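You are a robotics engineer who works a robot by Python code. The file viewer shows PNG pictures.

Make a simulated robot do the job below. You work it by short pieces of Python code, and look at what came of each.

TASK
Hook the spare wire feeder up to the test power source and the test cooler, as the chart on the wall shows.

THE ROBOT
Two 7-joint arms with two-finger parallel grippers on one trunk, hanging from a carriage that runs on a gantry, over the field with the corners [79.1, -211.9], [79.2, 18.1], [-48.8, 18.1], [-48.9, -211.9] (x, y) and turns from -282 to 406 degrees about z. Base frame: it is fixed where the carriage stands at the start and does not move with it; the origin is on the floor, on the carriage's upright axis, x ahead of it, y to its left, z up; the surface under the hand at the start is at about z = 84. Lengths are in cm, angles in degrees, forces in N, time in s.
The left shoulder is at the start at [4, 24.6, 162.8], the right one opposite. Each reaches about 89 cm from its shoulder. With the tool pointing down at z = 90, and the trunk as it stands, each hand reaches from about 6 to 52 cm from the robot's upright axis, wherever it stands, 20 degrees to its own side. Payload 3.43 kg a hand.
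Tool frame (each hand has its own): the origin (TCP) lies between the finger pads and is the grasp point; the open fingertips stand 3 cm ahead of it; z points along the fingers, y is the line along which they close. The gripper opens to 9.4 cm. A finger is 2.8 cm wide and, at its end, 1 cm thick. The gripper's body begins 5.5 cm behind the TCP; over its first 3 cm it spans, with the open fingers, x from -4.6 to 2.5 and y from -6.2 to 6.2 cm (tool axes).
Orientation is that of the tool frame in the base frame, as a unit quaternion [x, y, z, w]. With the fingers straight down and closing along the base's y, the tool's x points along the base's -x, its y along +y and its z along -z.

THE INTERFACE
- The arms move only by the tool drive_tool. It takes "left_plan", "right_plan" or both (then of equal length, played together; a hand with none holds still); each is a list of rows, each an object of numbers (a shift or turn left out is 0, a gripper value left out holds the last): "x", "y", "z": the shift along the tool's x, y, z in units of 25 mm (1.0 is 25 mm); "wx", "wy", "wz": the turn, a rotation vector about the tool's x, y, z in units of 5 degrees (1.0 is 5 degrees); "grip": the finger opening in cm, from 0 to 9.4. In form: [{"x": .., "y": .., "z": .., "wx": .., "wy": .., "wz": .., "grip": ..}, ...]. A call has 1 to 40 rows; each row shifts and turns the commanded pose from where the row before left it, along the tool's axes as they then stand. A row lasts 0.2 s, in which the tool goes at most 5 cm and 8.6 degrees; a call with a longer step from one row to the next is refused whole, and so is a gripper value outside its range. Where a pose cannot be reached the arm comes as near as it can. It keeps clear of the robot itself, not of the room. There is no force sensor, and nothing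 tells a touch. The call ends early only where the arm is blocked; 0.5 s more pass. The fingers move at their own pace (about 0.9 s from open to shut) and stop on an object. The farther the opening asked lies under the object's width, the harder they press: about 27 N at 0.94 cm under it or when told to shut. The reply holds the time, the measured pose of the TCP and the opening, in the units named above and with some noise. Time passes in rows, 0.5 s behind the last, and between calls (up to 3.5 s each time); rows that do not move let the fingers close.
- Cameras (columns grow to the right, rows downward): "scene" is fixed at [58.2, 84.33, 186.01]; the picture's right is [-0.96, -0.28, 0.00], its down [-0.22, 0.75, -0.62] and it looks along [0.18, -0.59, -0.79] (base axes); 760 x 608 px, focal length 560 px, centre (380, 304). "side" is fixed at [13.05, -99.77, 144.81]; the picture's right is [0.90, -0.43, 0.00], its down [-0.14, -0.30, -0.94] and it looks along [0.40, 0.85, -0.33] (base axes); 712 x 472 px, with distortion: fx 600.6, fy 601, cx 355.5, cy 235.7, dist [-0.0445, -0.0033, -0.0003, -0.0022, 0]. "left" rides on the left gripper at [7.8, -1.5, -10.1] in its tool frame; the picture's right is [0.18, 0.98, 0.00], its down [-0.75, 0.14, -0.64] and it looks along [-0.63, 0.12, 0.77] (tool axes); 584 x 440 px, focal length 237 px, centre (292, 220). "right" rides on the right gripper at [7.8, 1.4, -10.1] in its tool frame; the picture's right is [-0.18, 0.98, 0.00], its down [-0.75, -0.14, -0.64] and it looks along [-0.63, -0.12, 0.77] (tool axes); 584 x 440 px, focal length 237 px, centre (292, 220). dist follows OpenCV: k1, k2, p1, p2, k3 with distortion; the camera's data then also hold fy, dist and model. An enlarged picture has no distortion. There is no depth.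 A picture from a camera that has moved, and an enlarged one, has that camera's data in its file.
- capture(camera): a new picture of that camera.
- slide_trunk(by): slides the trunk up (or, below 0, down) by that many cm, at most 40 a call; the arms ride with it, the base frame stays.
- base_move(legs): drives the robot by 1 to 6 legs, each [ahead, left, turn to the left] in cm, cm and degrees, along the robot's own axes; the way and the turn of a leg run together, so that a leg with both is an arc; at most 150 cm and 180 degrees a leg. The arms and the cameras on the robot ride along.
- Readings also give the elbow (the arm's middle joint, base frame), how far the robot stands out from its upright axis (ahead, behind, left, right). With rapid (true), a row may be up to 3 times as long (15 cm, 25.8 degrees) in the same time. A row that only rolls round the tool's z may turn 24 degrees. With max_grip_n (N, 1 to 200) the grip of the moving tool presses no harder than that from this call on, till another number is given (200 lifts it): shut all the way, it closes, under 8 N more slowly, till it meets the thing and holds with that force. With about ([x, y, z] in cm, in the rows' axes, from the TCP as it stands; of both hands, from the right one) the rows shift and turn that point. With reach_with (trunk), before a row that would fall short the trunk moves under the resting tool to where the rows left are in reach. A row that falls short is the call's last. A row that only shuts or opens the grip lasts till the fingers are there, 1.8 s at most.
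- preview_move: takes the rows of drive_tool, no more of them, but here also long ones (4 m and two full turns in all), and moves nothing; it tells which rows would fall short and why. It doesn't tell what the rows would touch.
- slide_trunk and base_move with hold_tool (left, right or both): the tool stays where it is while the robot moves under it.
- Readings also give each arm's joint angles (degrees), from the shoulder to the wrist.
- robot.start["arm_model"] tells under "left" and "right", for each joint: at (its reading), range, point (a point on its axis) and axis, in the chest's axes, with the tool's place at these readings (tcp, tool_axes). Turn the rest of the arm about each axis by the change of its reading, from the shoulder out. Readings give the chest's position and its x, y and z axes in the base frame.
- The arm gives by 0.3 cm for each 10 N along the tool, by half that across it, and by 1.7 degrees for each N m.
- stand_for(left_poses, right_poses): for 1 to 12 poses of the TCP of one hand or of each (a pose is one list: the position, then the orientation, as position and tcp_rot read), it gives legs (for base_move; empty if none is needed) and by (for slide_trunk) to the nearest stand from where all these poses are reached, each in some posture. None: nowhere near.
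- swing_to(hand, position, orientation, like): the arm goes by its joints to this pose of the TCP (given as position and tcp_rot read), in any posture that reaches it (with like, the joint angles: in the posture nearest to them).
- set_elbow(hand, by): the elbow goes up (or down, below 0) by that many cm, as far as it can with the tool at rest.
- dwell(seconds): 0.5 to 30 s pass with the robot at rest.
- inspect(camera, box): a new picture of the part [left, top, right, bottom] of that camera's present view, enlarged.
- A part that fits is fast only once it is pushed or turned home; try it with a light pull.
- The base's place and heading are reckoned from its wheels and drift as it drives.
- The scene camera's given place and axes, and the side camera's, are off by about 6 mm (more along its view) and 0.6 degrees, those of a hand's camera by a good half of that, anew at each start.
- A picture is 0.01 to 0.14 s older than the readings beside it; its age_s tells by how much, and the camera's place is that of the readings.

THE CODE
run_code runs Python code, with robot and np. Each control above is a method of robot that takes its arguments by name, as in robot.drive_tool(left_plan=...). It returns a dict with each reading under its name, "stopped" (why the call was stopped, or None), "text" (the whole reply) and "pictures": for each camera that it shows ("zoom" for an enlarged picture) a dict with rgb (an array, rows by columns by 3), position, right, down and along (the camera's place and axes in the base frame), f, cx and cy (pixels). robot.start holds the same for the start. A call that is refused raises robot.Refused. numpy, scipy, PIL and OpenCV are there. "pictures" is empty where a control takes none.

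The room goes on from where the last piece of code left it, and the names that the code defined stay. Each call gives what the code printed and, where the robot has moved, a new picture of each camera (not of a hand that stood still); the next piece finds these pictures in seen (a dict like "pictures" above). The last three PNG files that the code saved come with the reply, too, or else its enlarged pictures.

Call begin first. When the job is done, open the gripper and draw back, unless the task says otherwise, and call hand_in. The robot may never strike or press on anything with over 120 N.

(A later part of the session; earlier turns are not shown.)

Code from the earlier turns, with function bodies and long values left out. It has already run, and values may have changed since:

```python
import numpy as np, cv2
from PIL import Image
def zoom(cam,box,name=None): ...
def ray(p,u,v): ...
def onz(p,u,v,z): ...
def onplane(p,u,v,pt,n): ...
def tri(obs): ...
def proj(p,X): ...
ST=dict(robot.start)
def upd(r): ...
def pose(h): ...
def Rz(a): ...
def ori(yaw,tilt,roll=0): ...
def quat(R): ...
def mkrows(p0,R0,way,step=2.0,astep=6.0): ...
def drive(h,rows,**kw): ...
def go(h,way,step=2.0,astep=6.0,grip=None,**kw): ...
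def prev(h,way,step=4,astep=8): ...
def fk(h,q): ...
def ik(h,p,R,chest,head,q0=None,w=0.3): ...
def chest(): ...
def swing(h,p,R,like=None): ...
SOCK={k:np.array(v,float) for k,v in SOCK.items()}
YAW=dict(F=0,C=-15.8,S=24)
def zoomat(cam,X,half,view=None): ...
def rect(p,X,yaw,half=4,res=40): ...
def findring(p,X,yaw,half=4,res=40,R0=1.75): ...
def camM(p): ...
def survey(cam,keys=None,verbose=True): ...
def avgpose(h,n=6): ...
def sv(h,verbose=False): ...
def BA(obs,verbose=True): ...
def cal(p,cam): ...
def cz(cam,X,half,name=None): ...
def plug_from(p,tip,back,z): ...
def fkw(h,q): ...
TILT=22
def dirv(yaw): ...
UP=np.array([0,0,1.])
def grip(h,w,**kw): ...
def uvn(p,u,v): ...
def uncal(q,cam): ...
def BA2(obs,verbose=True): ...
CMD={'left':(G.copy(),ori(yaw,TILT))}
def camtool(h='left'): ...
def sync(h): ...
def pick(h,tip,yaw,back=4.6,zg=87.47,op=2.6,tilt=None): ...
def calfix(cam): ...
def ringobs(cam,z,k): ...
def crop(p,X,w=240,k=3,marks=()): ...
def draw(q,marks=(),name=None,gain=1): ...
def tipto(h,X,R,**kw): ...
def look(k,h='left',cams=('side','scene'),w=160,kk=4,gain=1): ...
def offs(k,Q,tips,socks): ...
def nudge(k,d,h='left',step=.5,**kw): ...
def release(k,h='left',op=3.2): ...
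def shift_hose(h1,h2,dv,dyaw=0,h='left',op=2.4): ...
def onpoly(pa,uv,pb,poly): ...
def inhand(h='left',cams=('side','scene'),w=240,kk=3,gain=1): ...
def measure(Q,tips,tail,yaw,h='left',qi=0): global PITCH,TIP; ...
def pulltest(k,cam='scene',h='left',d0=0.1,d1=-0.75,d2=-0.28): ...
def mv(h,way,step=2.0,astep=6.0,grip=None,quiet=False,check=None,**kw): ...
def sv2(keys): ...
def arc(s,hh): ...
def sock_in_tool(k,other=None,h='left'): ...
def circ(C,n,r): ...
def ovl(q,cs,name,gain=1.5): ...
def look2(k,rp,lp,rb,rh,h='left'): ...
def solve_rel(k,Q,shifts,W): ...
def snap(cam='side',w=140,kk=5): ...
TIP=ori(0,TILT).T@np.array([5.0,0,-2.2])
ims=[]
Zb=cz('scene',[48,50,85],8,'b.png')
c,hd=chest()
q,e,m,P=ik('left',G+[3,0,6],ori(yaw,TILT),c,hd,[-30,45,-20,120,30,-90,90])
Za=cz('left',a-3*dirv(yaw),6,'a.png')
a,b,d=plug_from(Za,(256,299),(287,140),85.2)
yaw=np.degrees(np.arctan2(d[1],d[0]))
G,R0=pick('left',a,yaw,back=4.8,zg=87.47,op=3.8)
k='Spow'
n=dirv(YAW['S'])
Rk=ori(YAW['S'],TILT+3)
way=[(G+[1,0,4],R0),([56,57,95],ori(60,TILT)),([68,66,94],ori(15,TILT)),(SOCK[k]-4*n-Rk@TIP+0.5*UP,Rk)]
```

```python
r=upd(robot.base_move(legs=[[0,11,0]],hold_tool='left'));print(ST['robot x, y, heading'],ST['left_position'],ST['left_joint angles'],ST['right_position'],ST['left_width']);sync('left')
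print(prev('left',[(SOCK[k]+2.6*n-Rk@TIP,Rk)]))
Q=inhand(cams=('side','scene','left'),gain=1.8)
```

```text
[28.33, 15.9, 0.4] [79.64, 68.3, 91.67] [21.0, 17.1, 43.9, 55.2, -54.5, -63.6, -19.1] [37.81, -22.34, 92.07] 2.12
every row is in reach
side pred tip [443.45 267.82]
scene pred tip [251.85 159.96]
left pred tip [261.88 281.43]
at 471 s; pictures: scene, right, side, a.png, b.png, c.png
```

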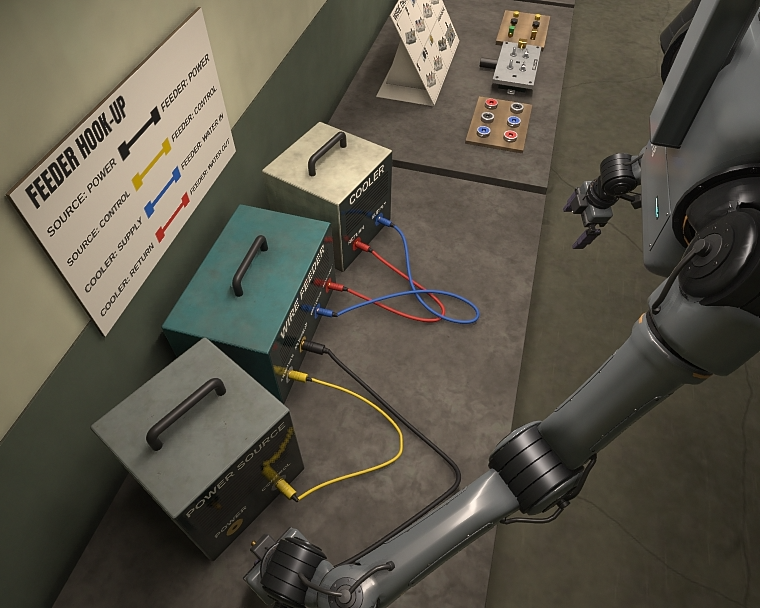

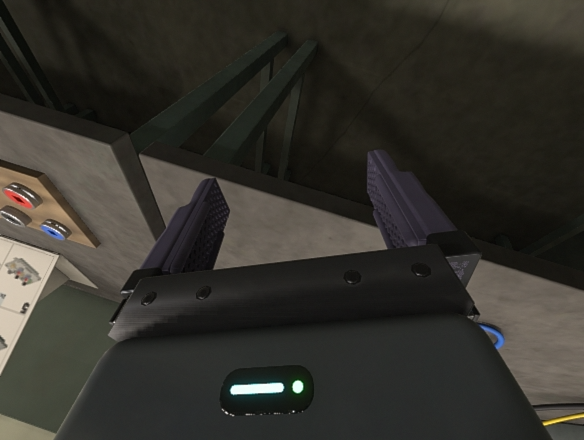

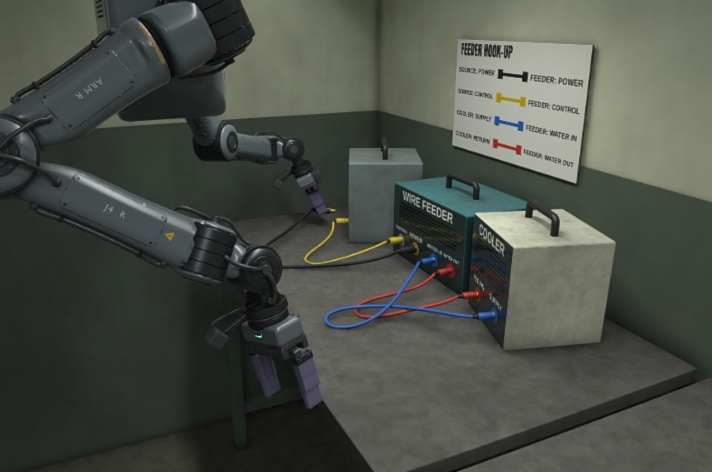

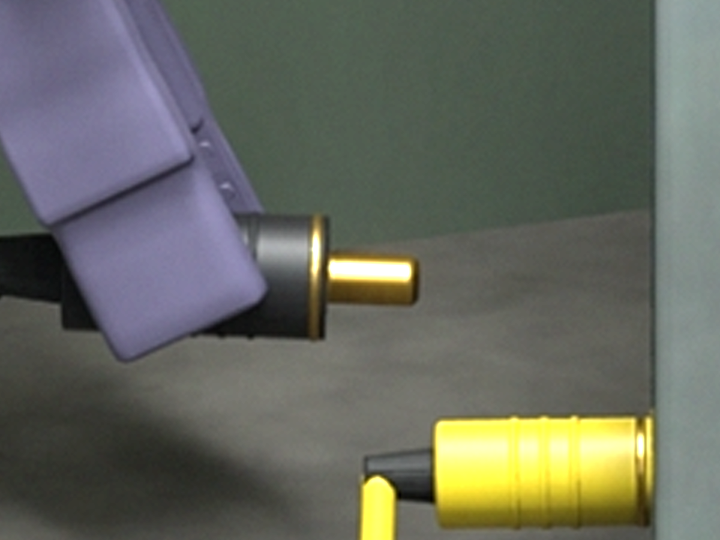

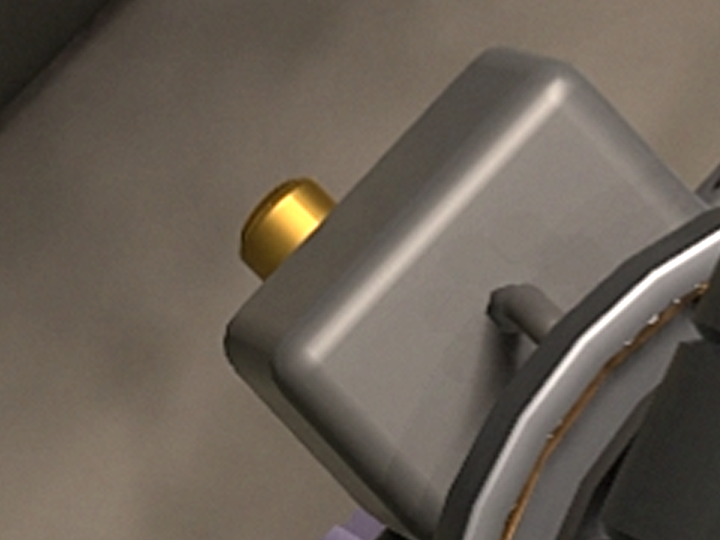

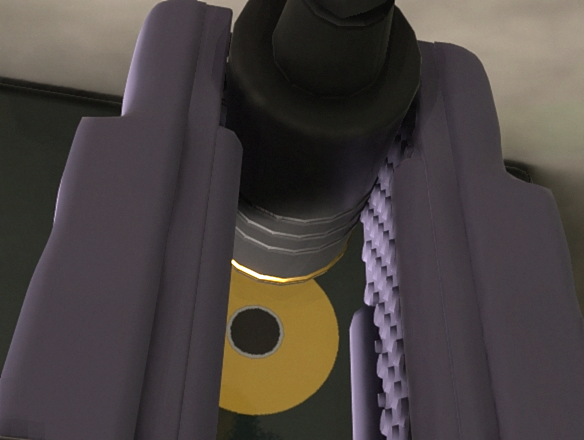

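```python
p,R=camtool()
T=onplane(Q[0],419,280,p,R[:,1]);B=onplane(Q[0],10,266,p,R[:,1]);d=R.T@(T-B);PITCH=np.degrees(np.arctan2(d[2],-d[0]));TIP=R.T@(T-p)
print(TIP,Rz(-YAW['S'])@(T-p),PITCH,np.linalg.norm(d),'scene',proj(Q[1],T))
print('Sctl pred',proj(Q[0],SOCK['Sctl']),proj(Q[0],SOCK['Sctl']-3.5*n),'actual (655,472),(437,474); px/cm',Q[0]['f']/((SOCK['Sctl']-Q[0]['position'])@Q[0]['along']))
sync('left');Rk=ori(YAW['S'],PITCH)
tipto('left',SOCK[k]-0.8*n,Rk,step=1)
Q=look2(k,0.42,1.6,1.12,0.5)
```

```text
[-3.61 -0.    4.22] [ 5.07  0.01 -2.27] 27.398956759430686 7.130861694889563 scene [289.41 194.25]
Sctl pred [667.05 476.1 ] [456.38 475.74] actual (655,472),(437,474); px/cm 60.18985546862158
left at [82.93 67.21 91.  ] err [ 0.1   0.1  -0.04] rot err [ 0.18 -0.03 -0.17] w 2.12 j [24.5, 18.1, 39.1, 48.6, -48.1, -58.6, -22.8]
tip rel socket [-0.77  0.13 -0.03]
[372.51 261.99] [446.55 262.67]
[285.   233.25] [226.26 143.05]
[325.08 207.3 ] [291.78 253.06]
at 472 s; pictures: scene, left, side, a.png, b.png, c.png
```

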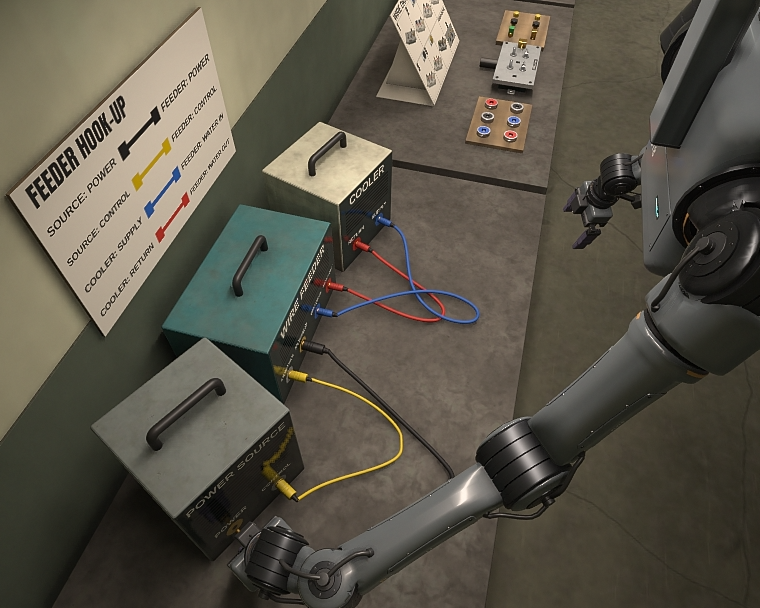

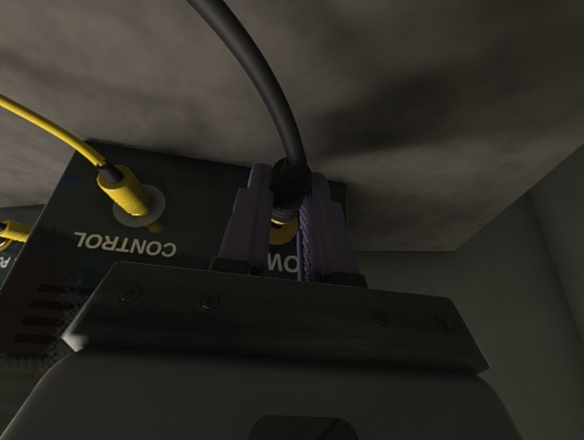

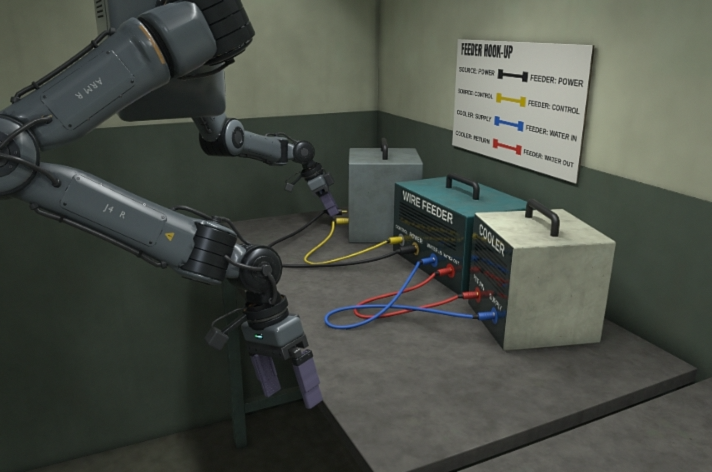

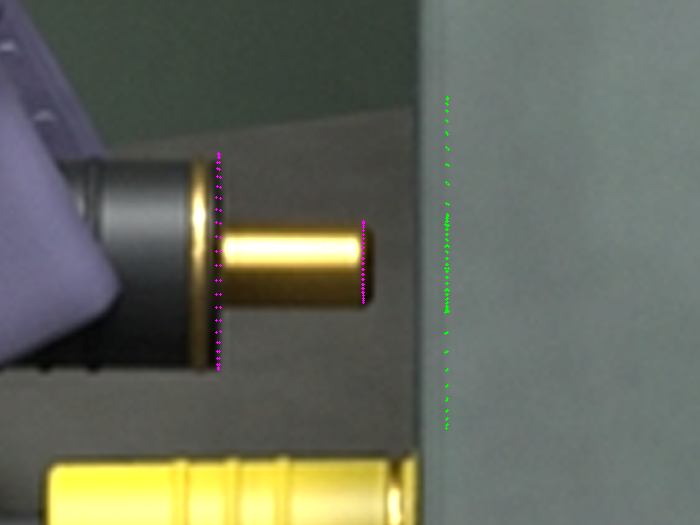

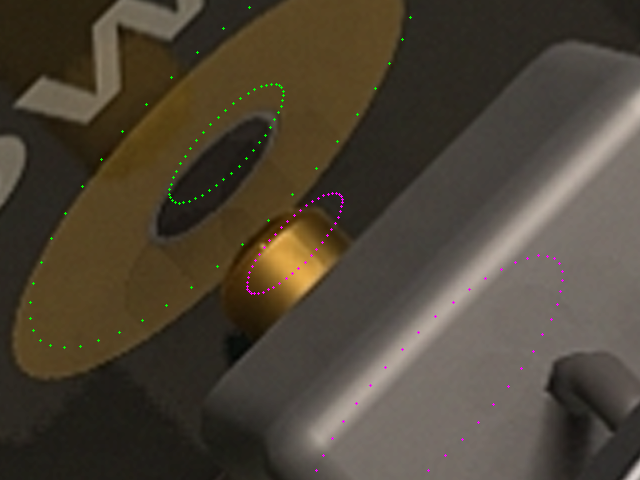

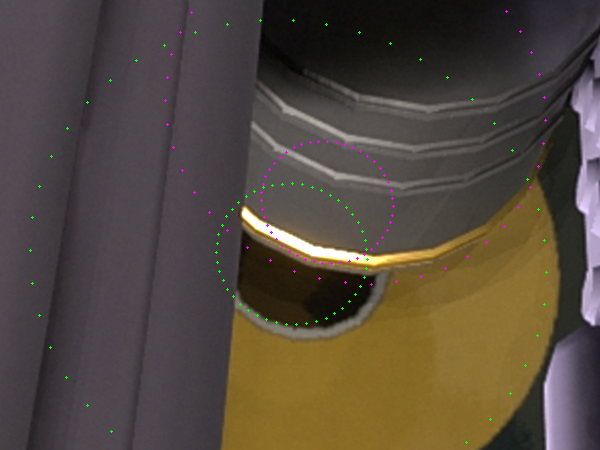

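```python
o=solve_rel(k,Q,[(29,10),(-9,-19),(-11,-17)],[(1,1),(1,1),(1.5,1.5)])
print(o,k)
```

```text
corr [ 0.25 -0.05 -0.18] res [-0.06  0.08 -0.02 -0.02  0.01  0.05] offset [-0.52  0.08 -0.21]
[-0.52  0.08 -0.21] Spow
at 472 s; pictures: none, as the robot has not moved
```

```python
nudge(k,[0.15,-o[1],-o[2]])
nudge(k,[-o[0]-0.15+0.55,0,0],step=.25)
Q=look2(k,0.42,1.6,1.12,0.5)
```

```text
tip rel model [-0.73  0.15  0.22] cmd [-0.65 -0.08  0.21] rot [ 0.09 -0.13  0.13] w 2.12
tip rel model [ 0.2  -0.04  0.08] cmd [ 0.27 -0.08  0.21] rot [ 0.11 -0.01 -0.1 ] w 2.12
tip rel socket [ 0.2  -0.04  0.08]
[465.35 256.41] [446.55 262.67]
[210.67 115.82] [226.26 143.05]
[278.07 279.42] [290.15 256.61]
at 475 s; pictures: scene, left, side, a.png, b.png, c.png
```

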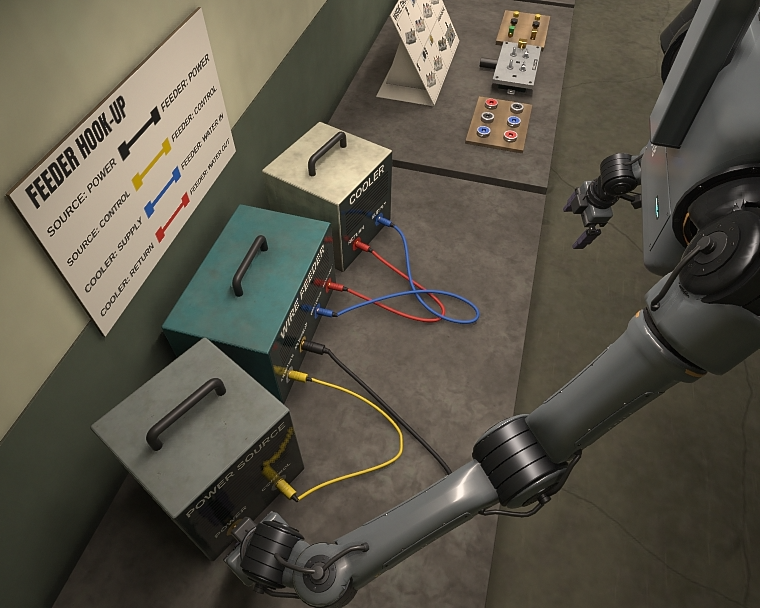

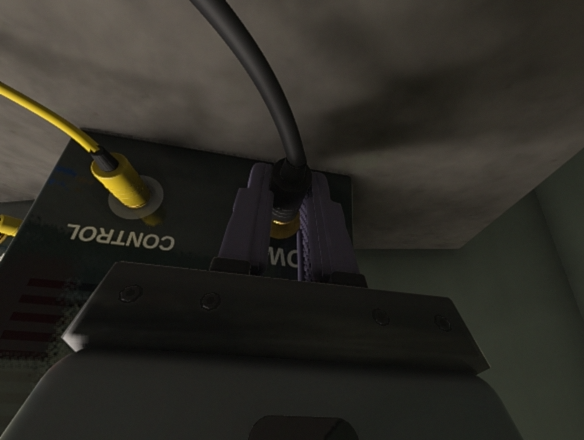

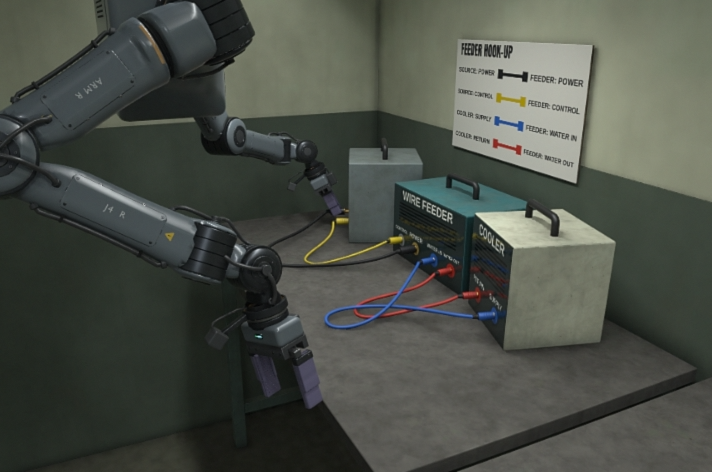

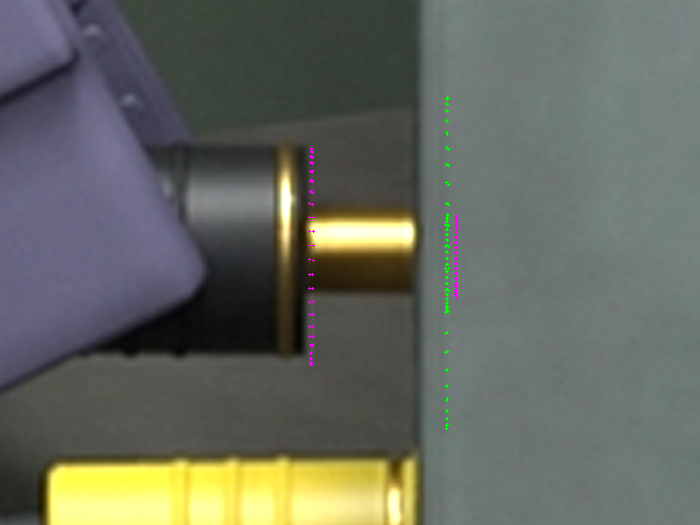

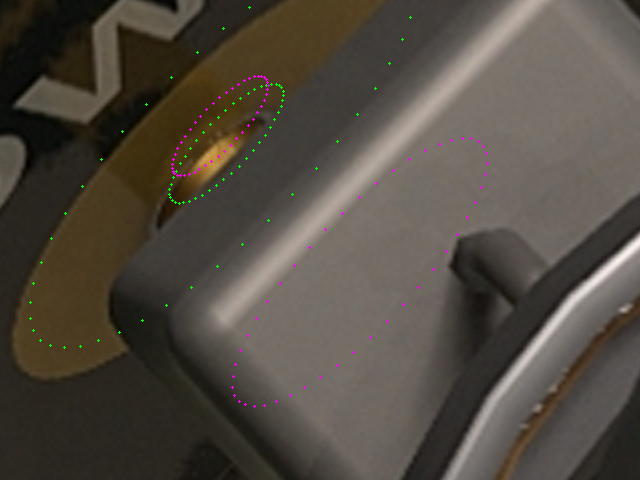

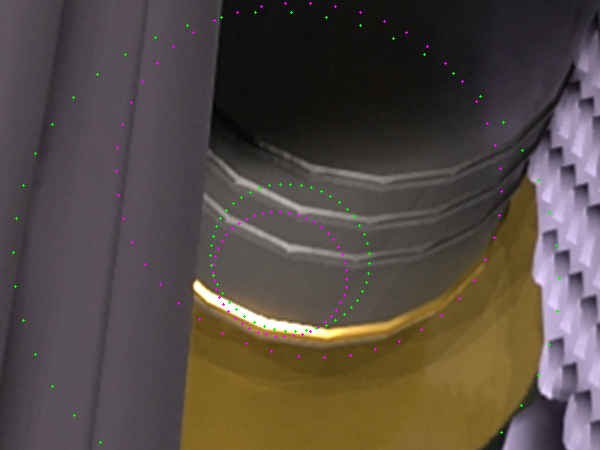

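```python
C=SOCK[k]-dirv(-25);ims=[]
def sn():
    q=crop(cz('side',C,3),C,140,5);ims.append(q['rgb'][120:390])
for d in (0.5,0.4,0.3):
    nudge(k,[d,0,0.03],step=.2);sn()
Image.fromarray(np.vstack(ims)).save('a.png')
```

```text
tip rel model [ 0.45 -0.04 -0.  ] cmd [ 0.77 -0.08  0.24] rot [ 0.14  0.32 -0.11] w 2.12
tip rel model [0.79 0.02 0.14] cmd [ 1.17 -0.08  0.27] rot [0.23 0.24 0.04] w 2.12
tip rel model [0.9  0.12 0.02] cmd [ 1.47 -0.08  0.3 ] rot [ 0.21  0.4  -0.25] w 2.05
at 477 s; pictures: scene, left, side, a.png
```

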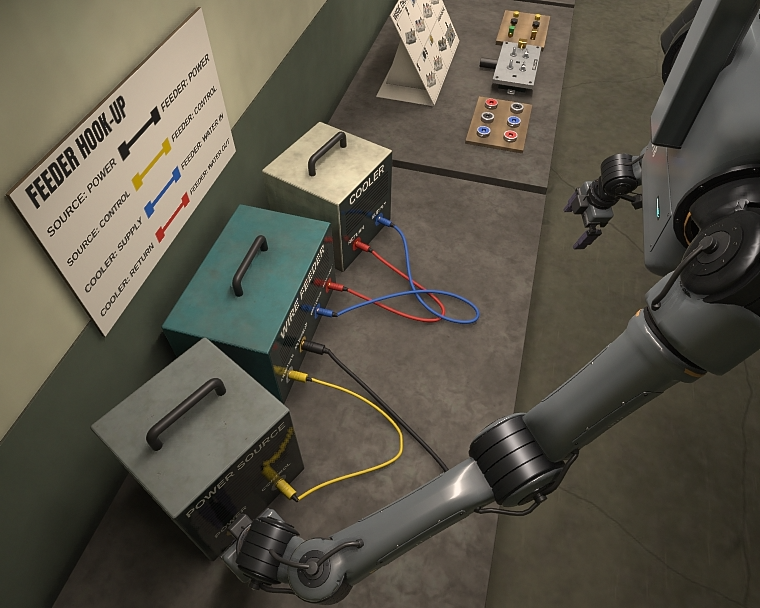

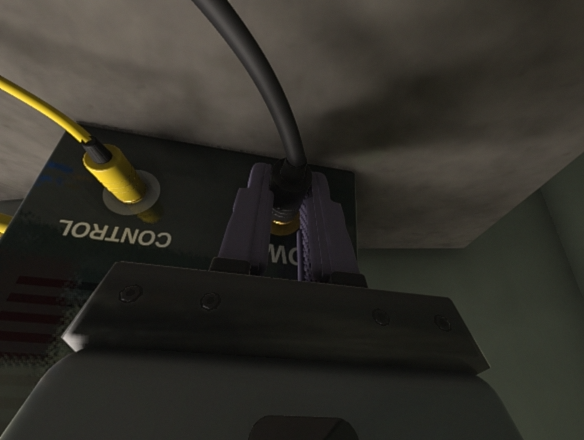

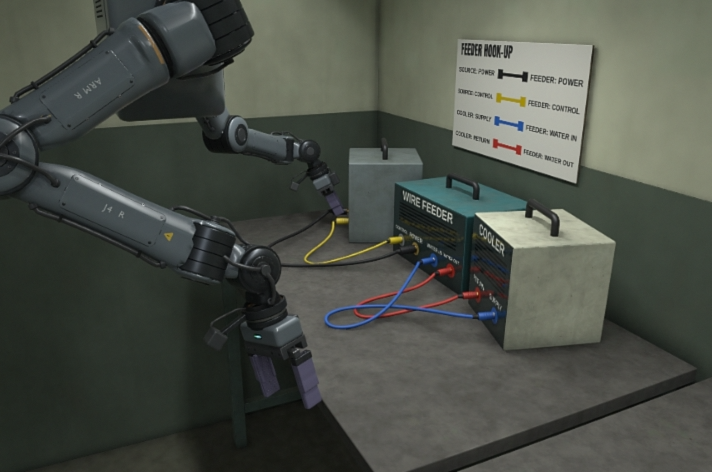

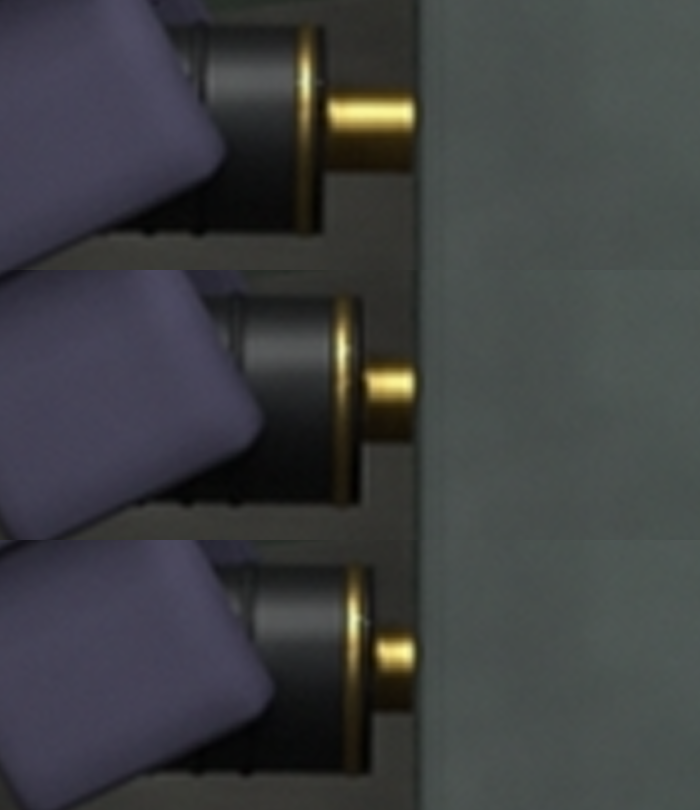

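```python
ims=[]
for d in (0.25,0.25):
    nudge(k,[d,0,0.04],step=.2);sn()
Image.fromarray(np.vstack(ims)).save('a.png')
```

```text
tip rel model [0.92 0.07 0.04] cmd [ 1.72 -0.08  0.34] rot [0.36 0.83 0.02] w 2.05
tip rel model [1.16 0.03 0.16] cmd [ 1.97 -0.08  0.38] rot [ 0.27  0.86 -0.16] w 2.05
at 478 s; pictures: scene, side, a.png
```

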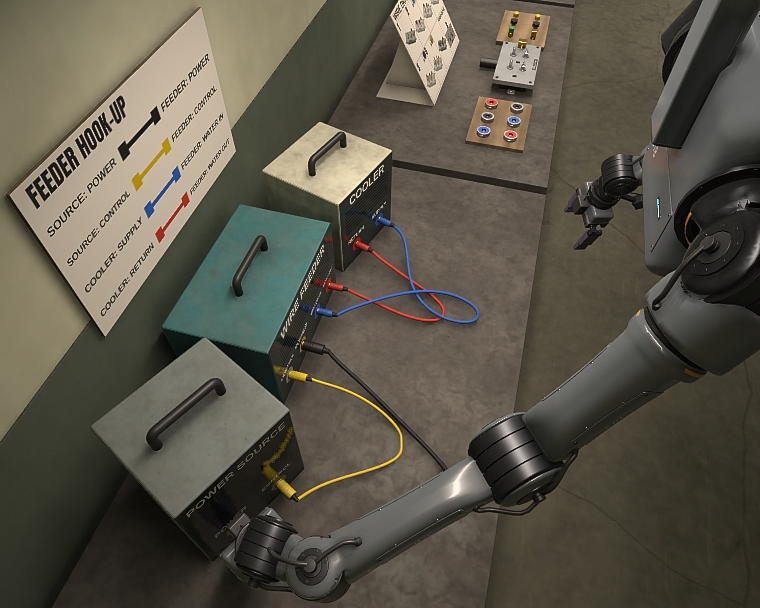

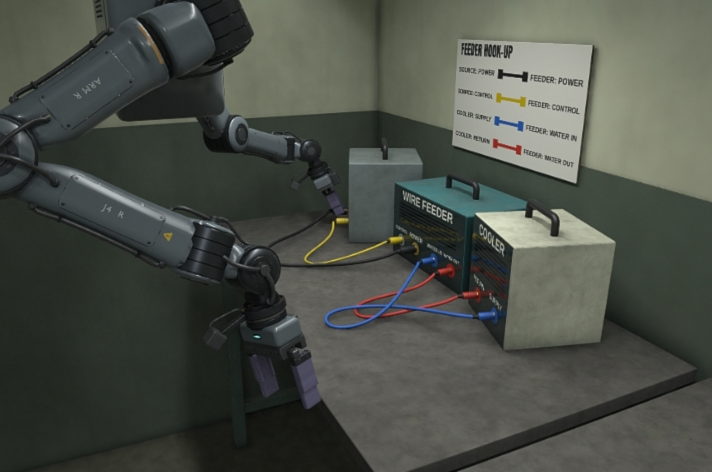

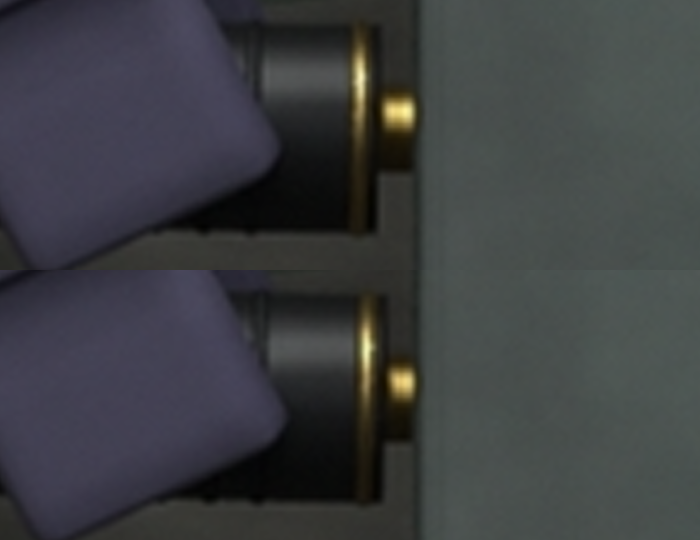

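```python
ims=[]
for d in (0.2,0.2):
    nudge(k,[d,0,0.02],step=.2);sn()
Image.fromarray(np.vstack(ims)).save('a.png')
```

```text
tip rel model [1.14 0.14 0.1 ] cmd [ 2.17 -0.08  0.4 ] rot [ 0.31  1.1  -0.08] w 2.05
tip rel model [ 1.47 -0.01  0.02] cmd [ 2.37 -0.08  0.42] rot [0.38 1.   0.08] w 2.05
at 479 s; pictures: scene, left, side, a.png
```

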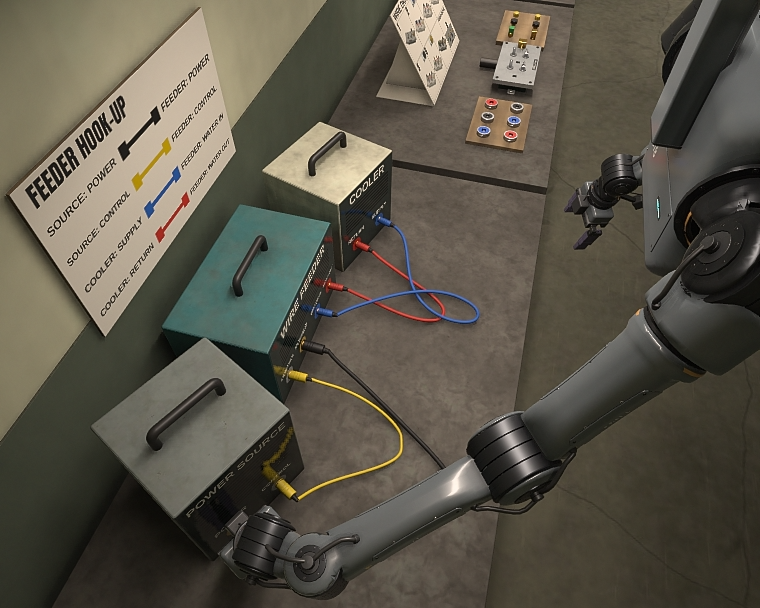

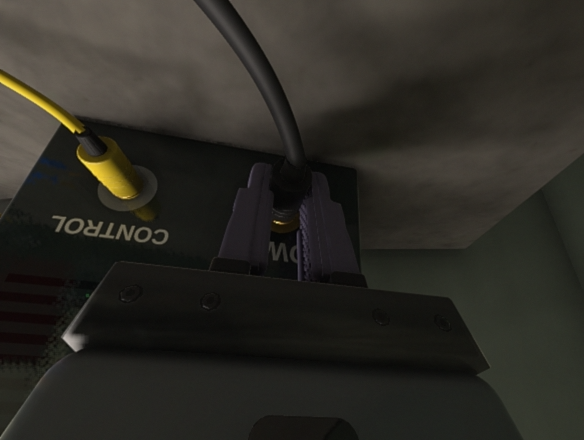

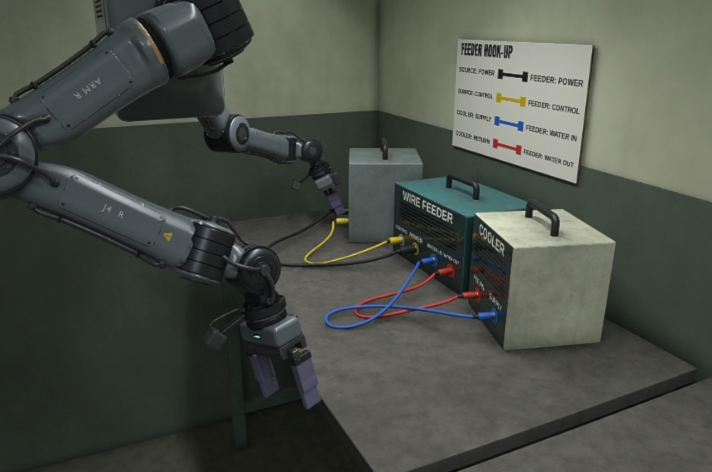

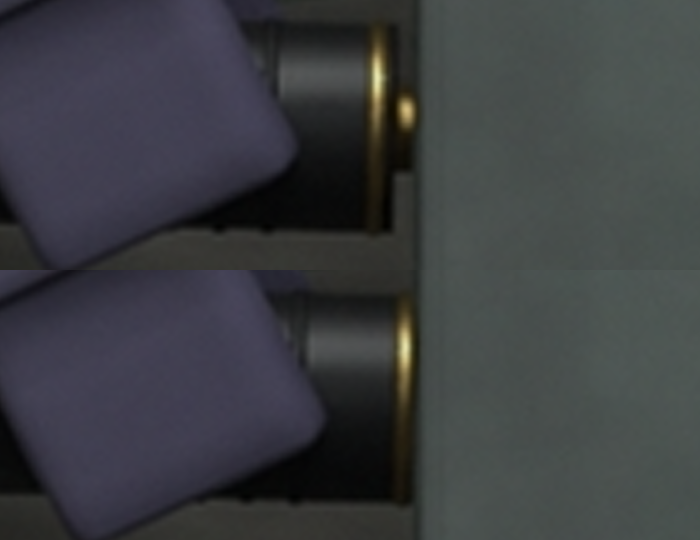

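```python
ims=[]
nudge(k,[0.15,0,0],step=.2);sn()
nudge(k,[-1.0,0.03,-0.25],step=.3);sn()
nudge(k,[-0.45,0,-0.03],step=.2);sn()
Image.fromarray(np.vstack(ims)).save('a.png')
```

```text
tip rel model [ 1.48 -0.01  0.02] cmd [ 2.52 -0.08  0.42] rot [0.38 0.99 0.03] w 2.05
tip rel model [1.48 0.08 0.01] cmd [ 1.52 -0.05  0.17] rot [0.2  0.36 0.15] w 2.05
tip rel model [1.45 0.1  0.1 ] cmd [ 1.07 -0.05  0.14] rot [ 0.01 -0.31  0.01] w 2.05
at 481 s; pictures: scene, right, side, a.png
```

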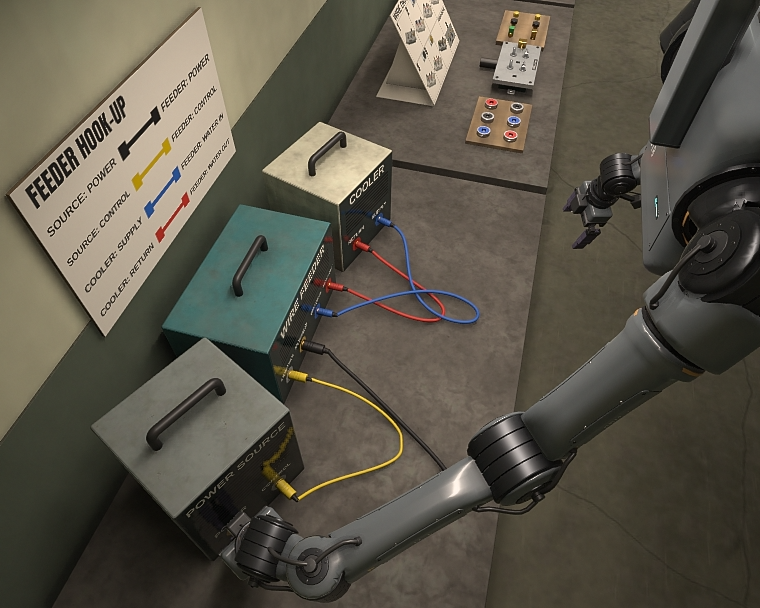

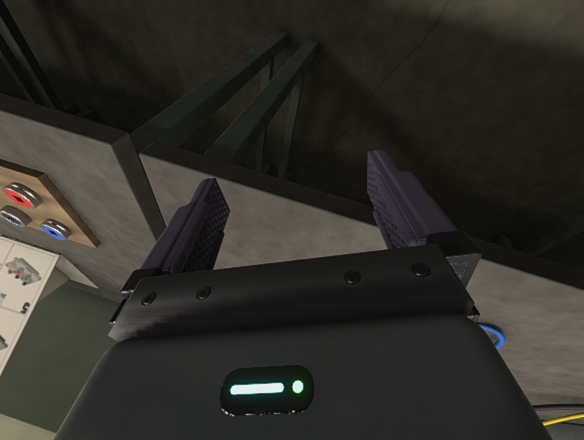

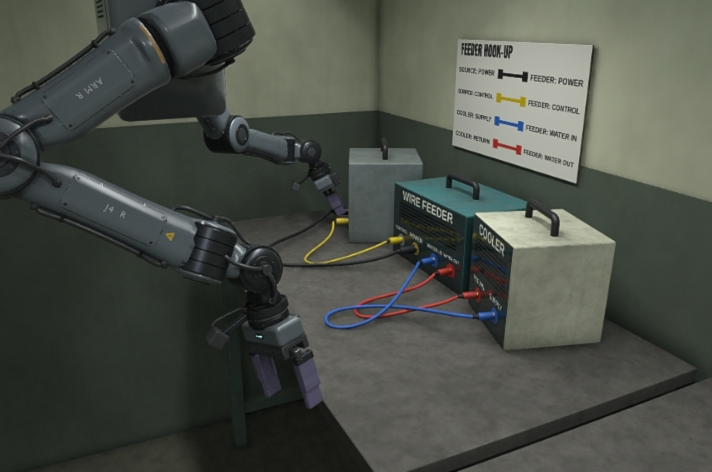

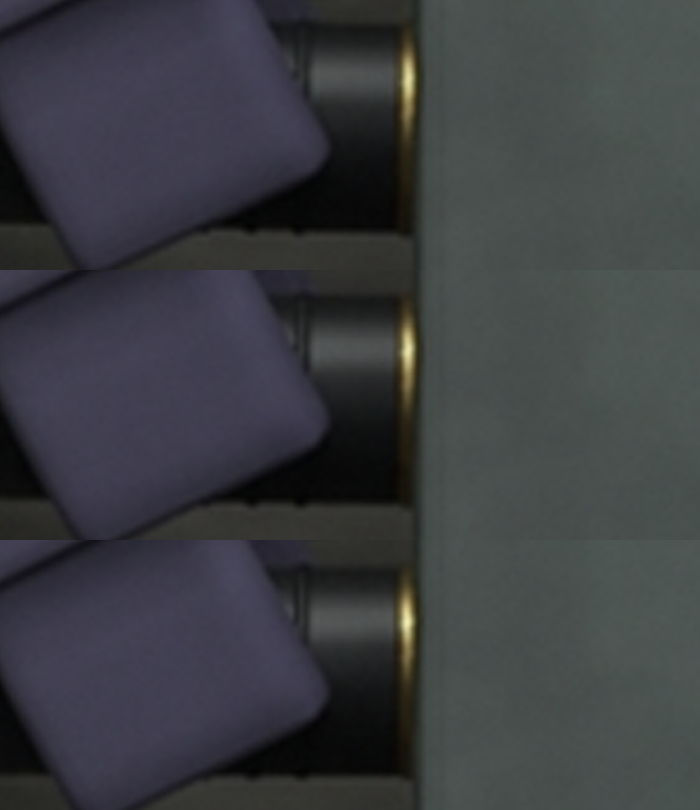

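```python
nudge(k,[0.42,0,0],step=.2)
release(k,op=3.8)
p,R=CMD['left']
mv('left',[(p-6*dirv(-25)+8*UP,R)],step=2.5);sync('left')
print(CMD['left'][0])
Image.fromarray(cz('side',(SOCK['Spow']+SOCK['Sctl'])/2-2*dirv(-25),6)['rgb']).save('a.png')
Image.fromarray(cz('scene',(SOCK['Fctl']+SOCK['Fpow'])/2-2*dirv(0),7)['rgb']).save('b.png')
Image.fromarray(cz('scene',(SOCK['Fin']+SOCK['Fout'])/2-2*dirv(0),7)['rgb']).save('c.png')
```

```text
tip rel model [ 1.52 -0.1   0.14] cmd [ 1.49 -0.05  0.14] rot [ 0.07 -0.2  -0.17] w 2.05
width 3.77
left at [80.38 68.39 98.12] err [ 0.02  0.17 -0.06] rot err [ 0.03 -0.11 -0.08] w 3.77 j [25.8, 14.0, 53.1, 62.9, -68.8, -74.3, -11.1]
left at [ 75.07  70.96 106.2 ] err [0.04 0.15 0.03] rot err [-0.1   0.22 -0.05] w 3.77 j [46.7, 1.6, 88.7, 81.0, -75.9, -111.5, -32.5]
[ 75.06  70.9  106.18]
at 486 s; pictures: scene, left, side, a.png, b.png, c.png
```

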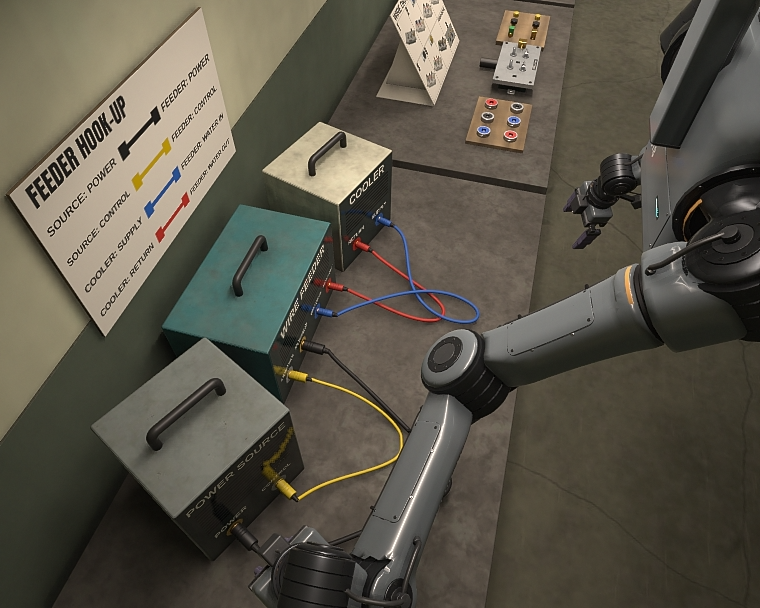

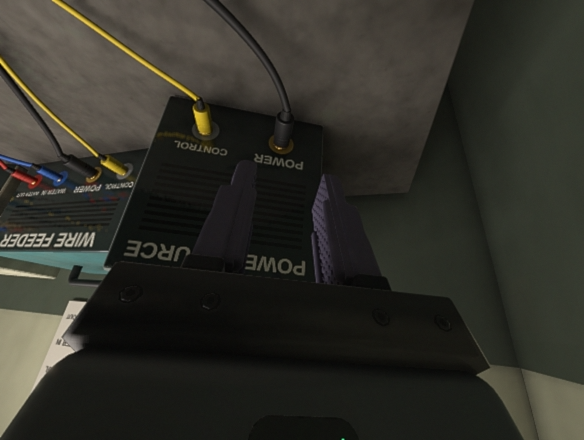

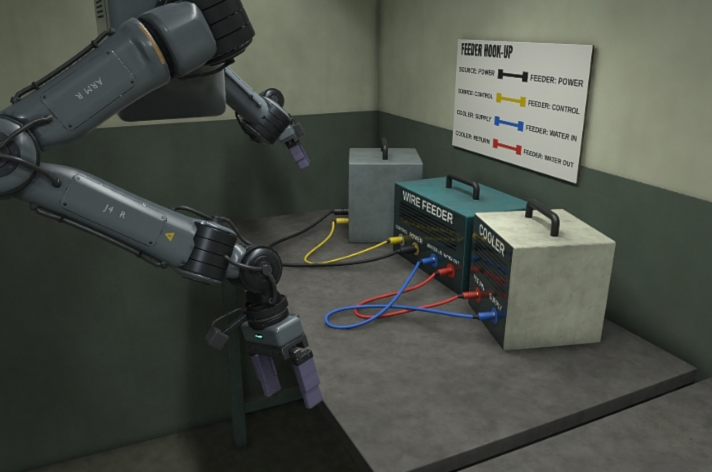

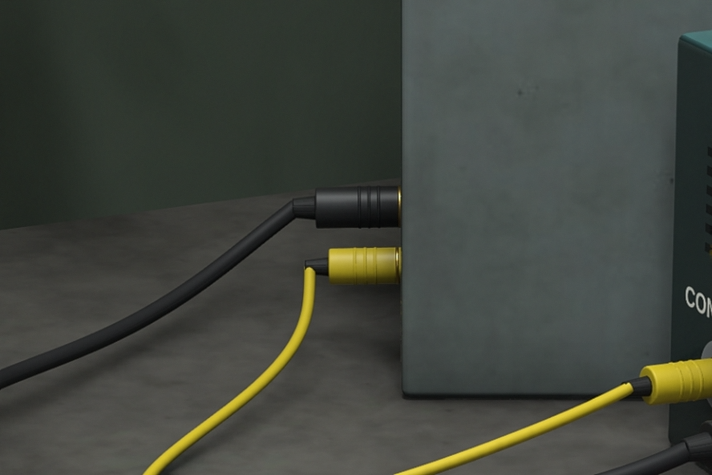

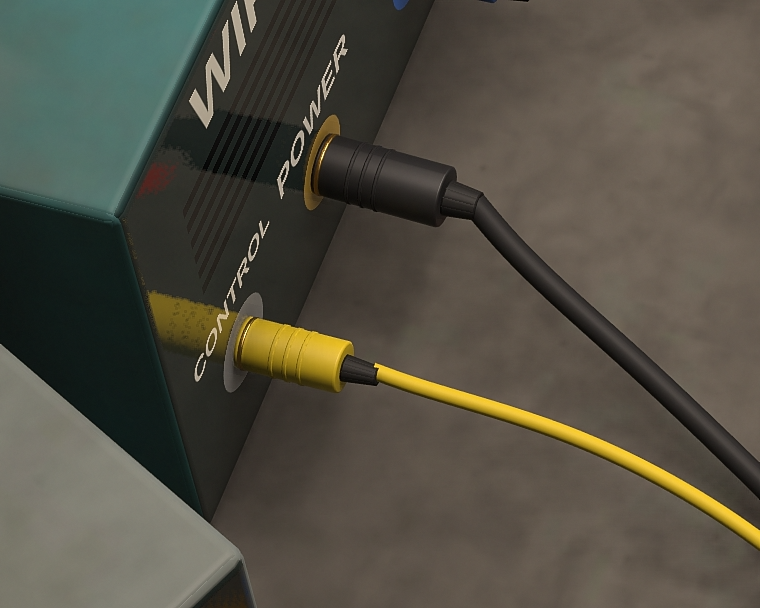

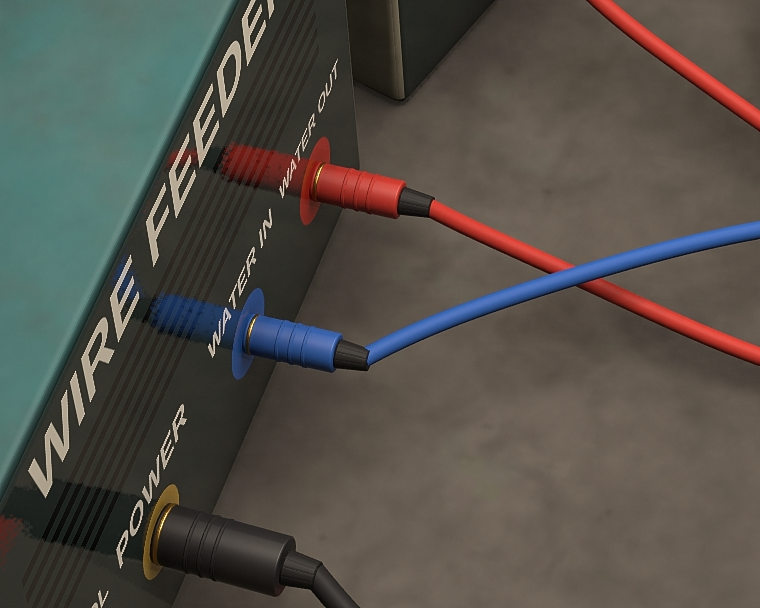

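```python
def tile(cam,keys,name):
    T=[]
    for kk in keys:
        n_=dirv(YAW[kk[0]]);C_=SOCK[kk]-0.5*n_
        q=cz(cam,C_,3)
        u=proj(q,C_);s=np.linalg.norm(proj(q,C_+np.array(q['right']))-u)
        im=Image.fromarray(q['rgb']).crop((int(u[0]-2.4*s),int(u[1]-2.4*s),int(u[0]+2.4*s),int(u[1]+2.4*s))).resize((420,420),Image.LANCZOS)
        T.append(np.array(im))
    Image.fromarray(np.vstack([np.hstack(T[:len(T)//2]),np.hstack(T[len(T)//2:])])).save(name)
ks=['Spow','Sctl','Fpow','Fctl','Fin','Fout','Cret','Csup']
tile('scene',ks,'a.png');tile('side',ks,'b.png')
```

```text
at 486 s; pictures: a.png, b.png
```

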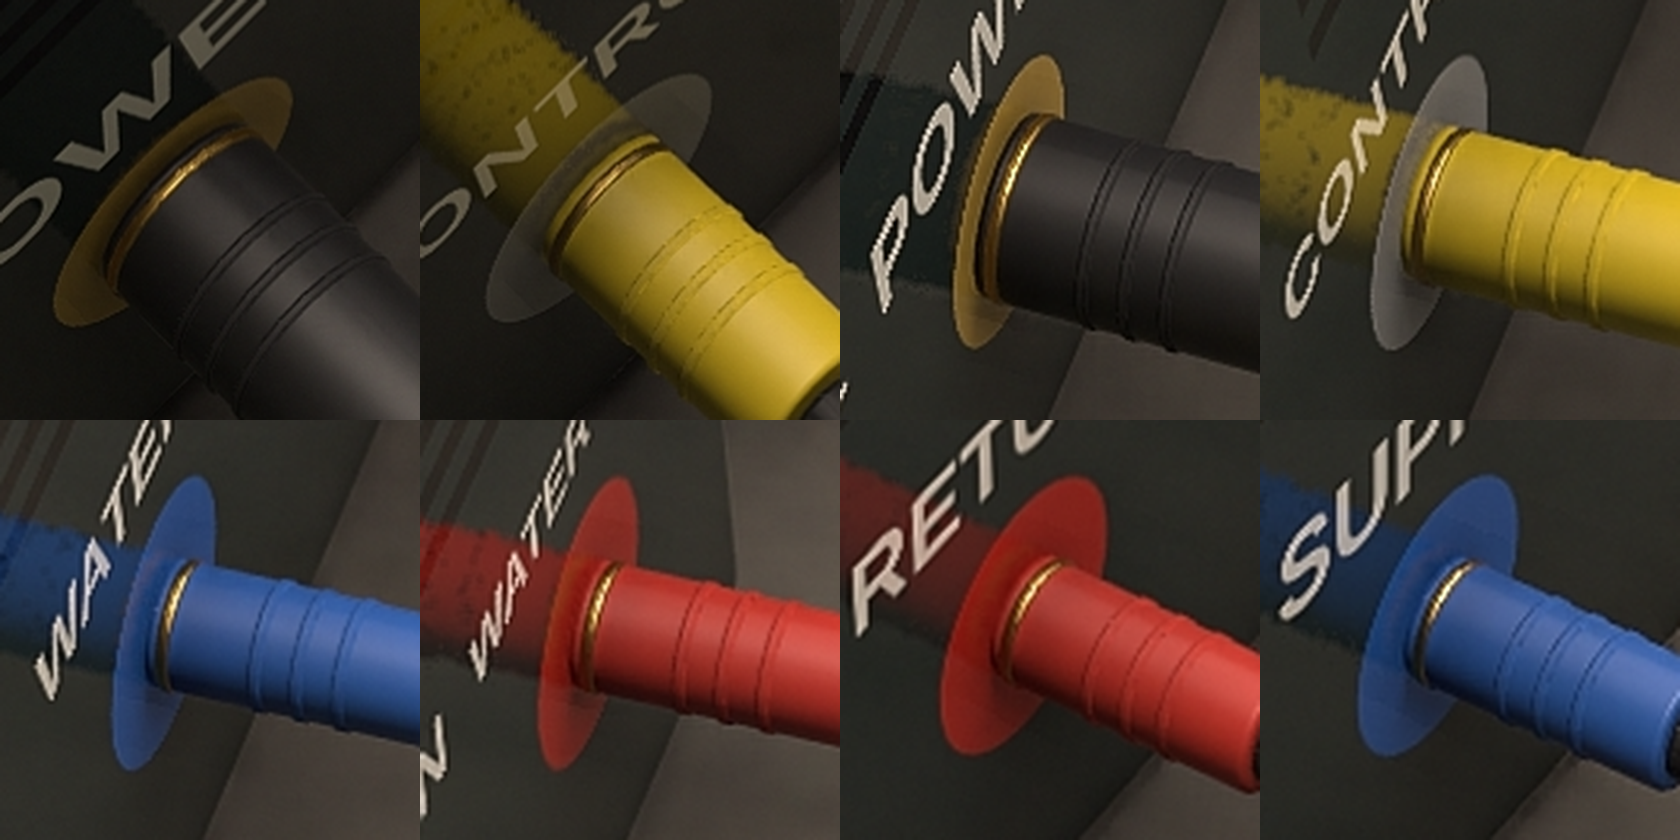

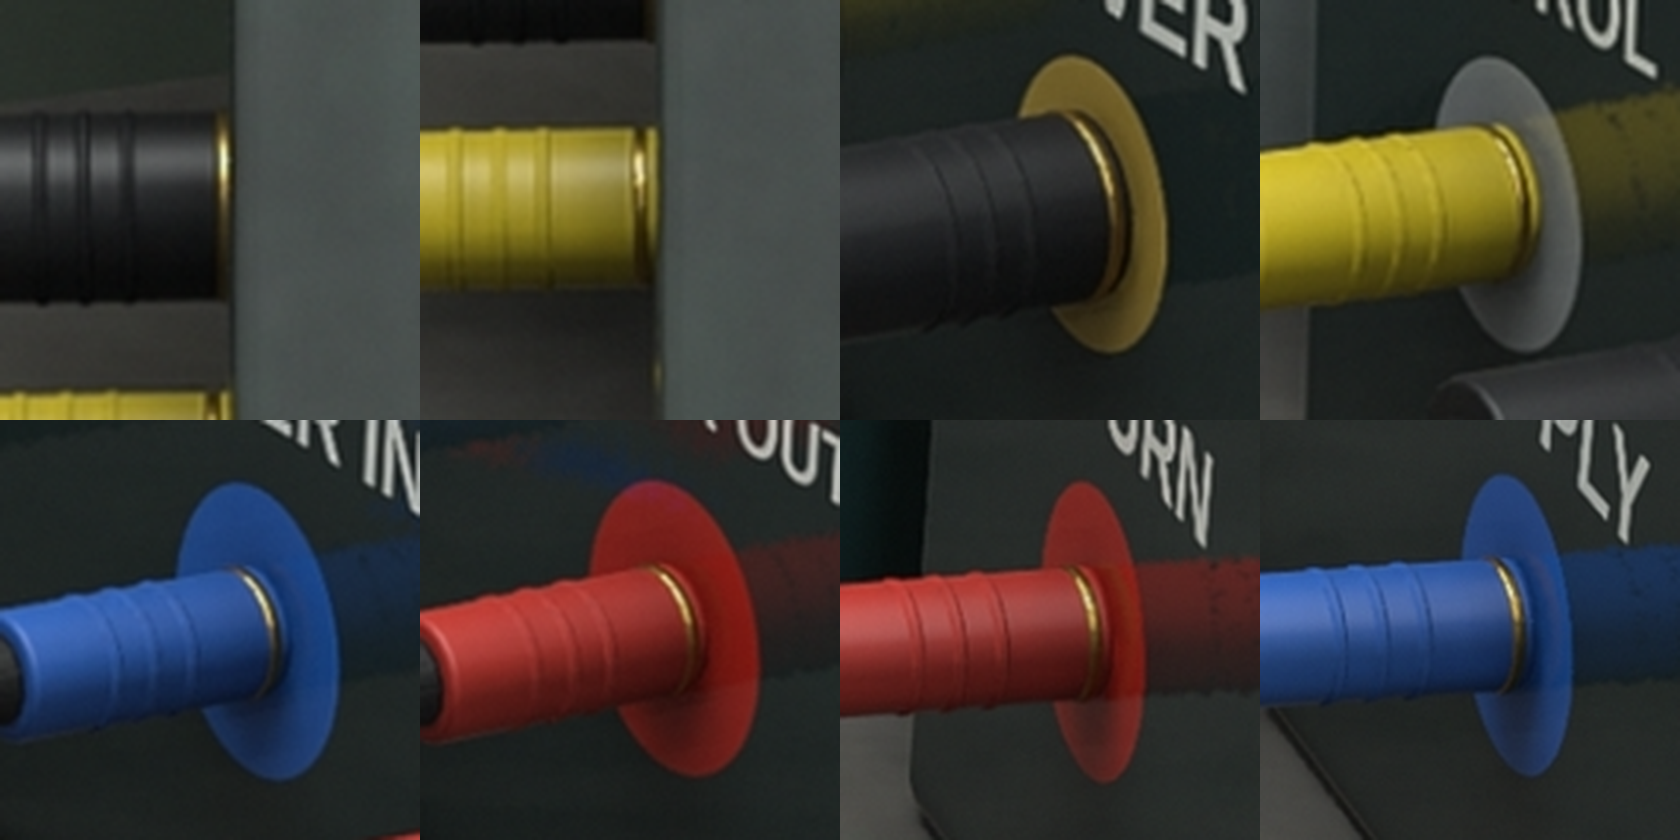

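```python
grip('left',9.4)
p,R=CMD['left']
mv('left',[(p+np.array([-10,-10,6.]),R)],step=2.5);sync('left')
upd(robot.dwell(seconds=3))
r=robot.inspect(camera='side',box=[440,25,610,195]);Image.fromarray(r['pictures']['zoom']['rgb']).save('a.png')
r=robot.inspect(camera='side',box=[300,170,540,350]);Image.fromarray(r['pictures']['zoom']['rgb']).save('b.png')
tile('scene',ks,'c.png')
```

```text
width 9.36
Traceback (most recent call last):
  File "code129", line 3, in <module>
    mv('left',[(p+np.array([-10,-10,6.]),R)],step=2.5);sync('left')
    ~~^^^^^^^^^^^^^^^^^^^^^^^^^^^^^^^^^^^^^^^^^^^^^^^^
  File "code68", line 8, in mv
    if 'every row is in reach' not in t: raise RuntimeError(t)
                                         ^^^^^^^^^^^^^^^^^^^^^
RuntimeError: left hand would fall short: row 4 (row 4: joint 6 at its end (1 is at the shoulder); short by 2.9 cm and 0.0 degrees; another posture of the arm reaches the last pose; with reach_with the robot looks for a place from which the rows are in reach)
at 487 s; pictures: scene, left, side
```

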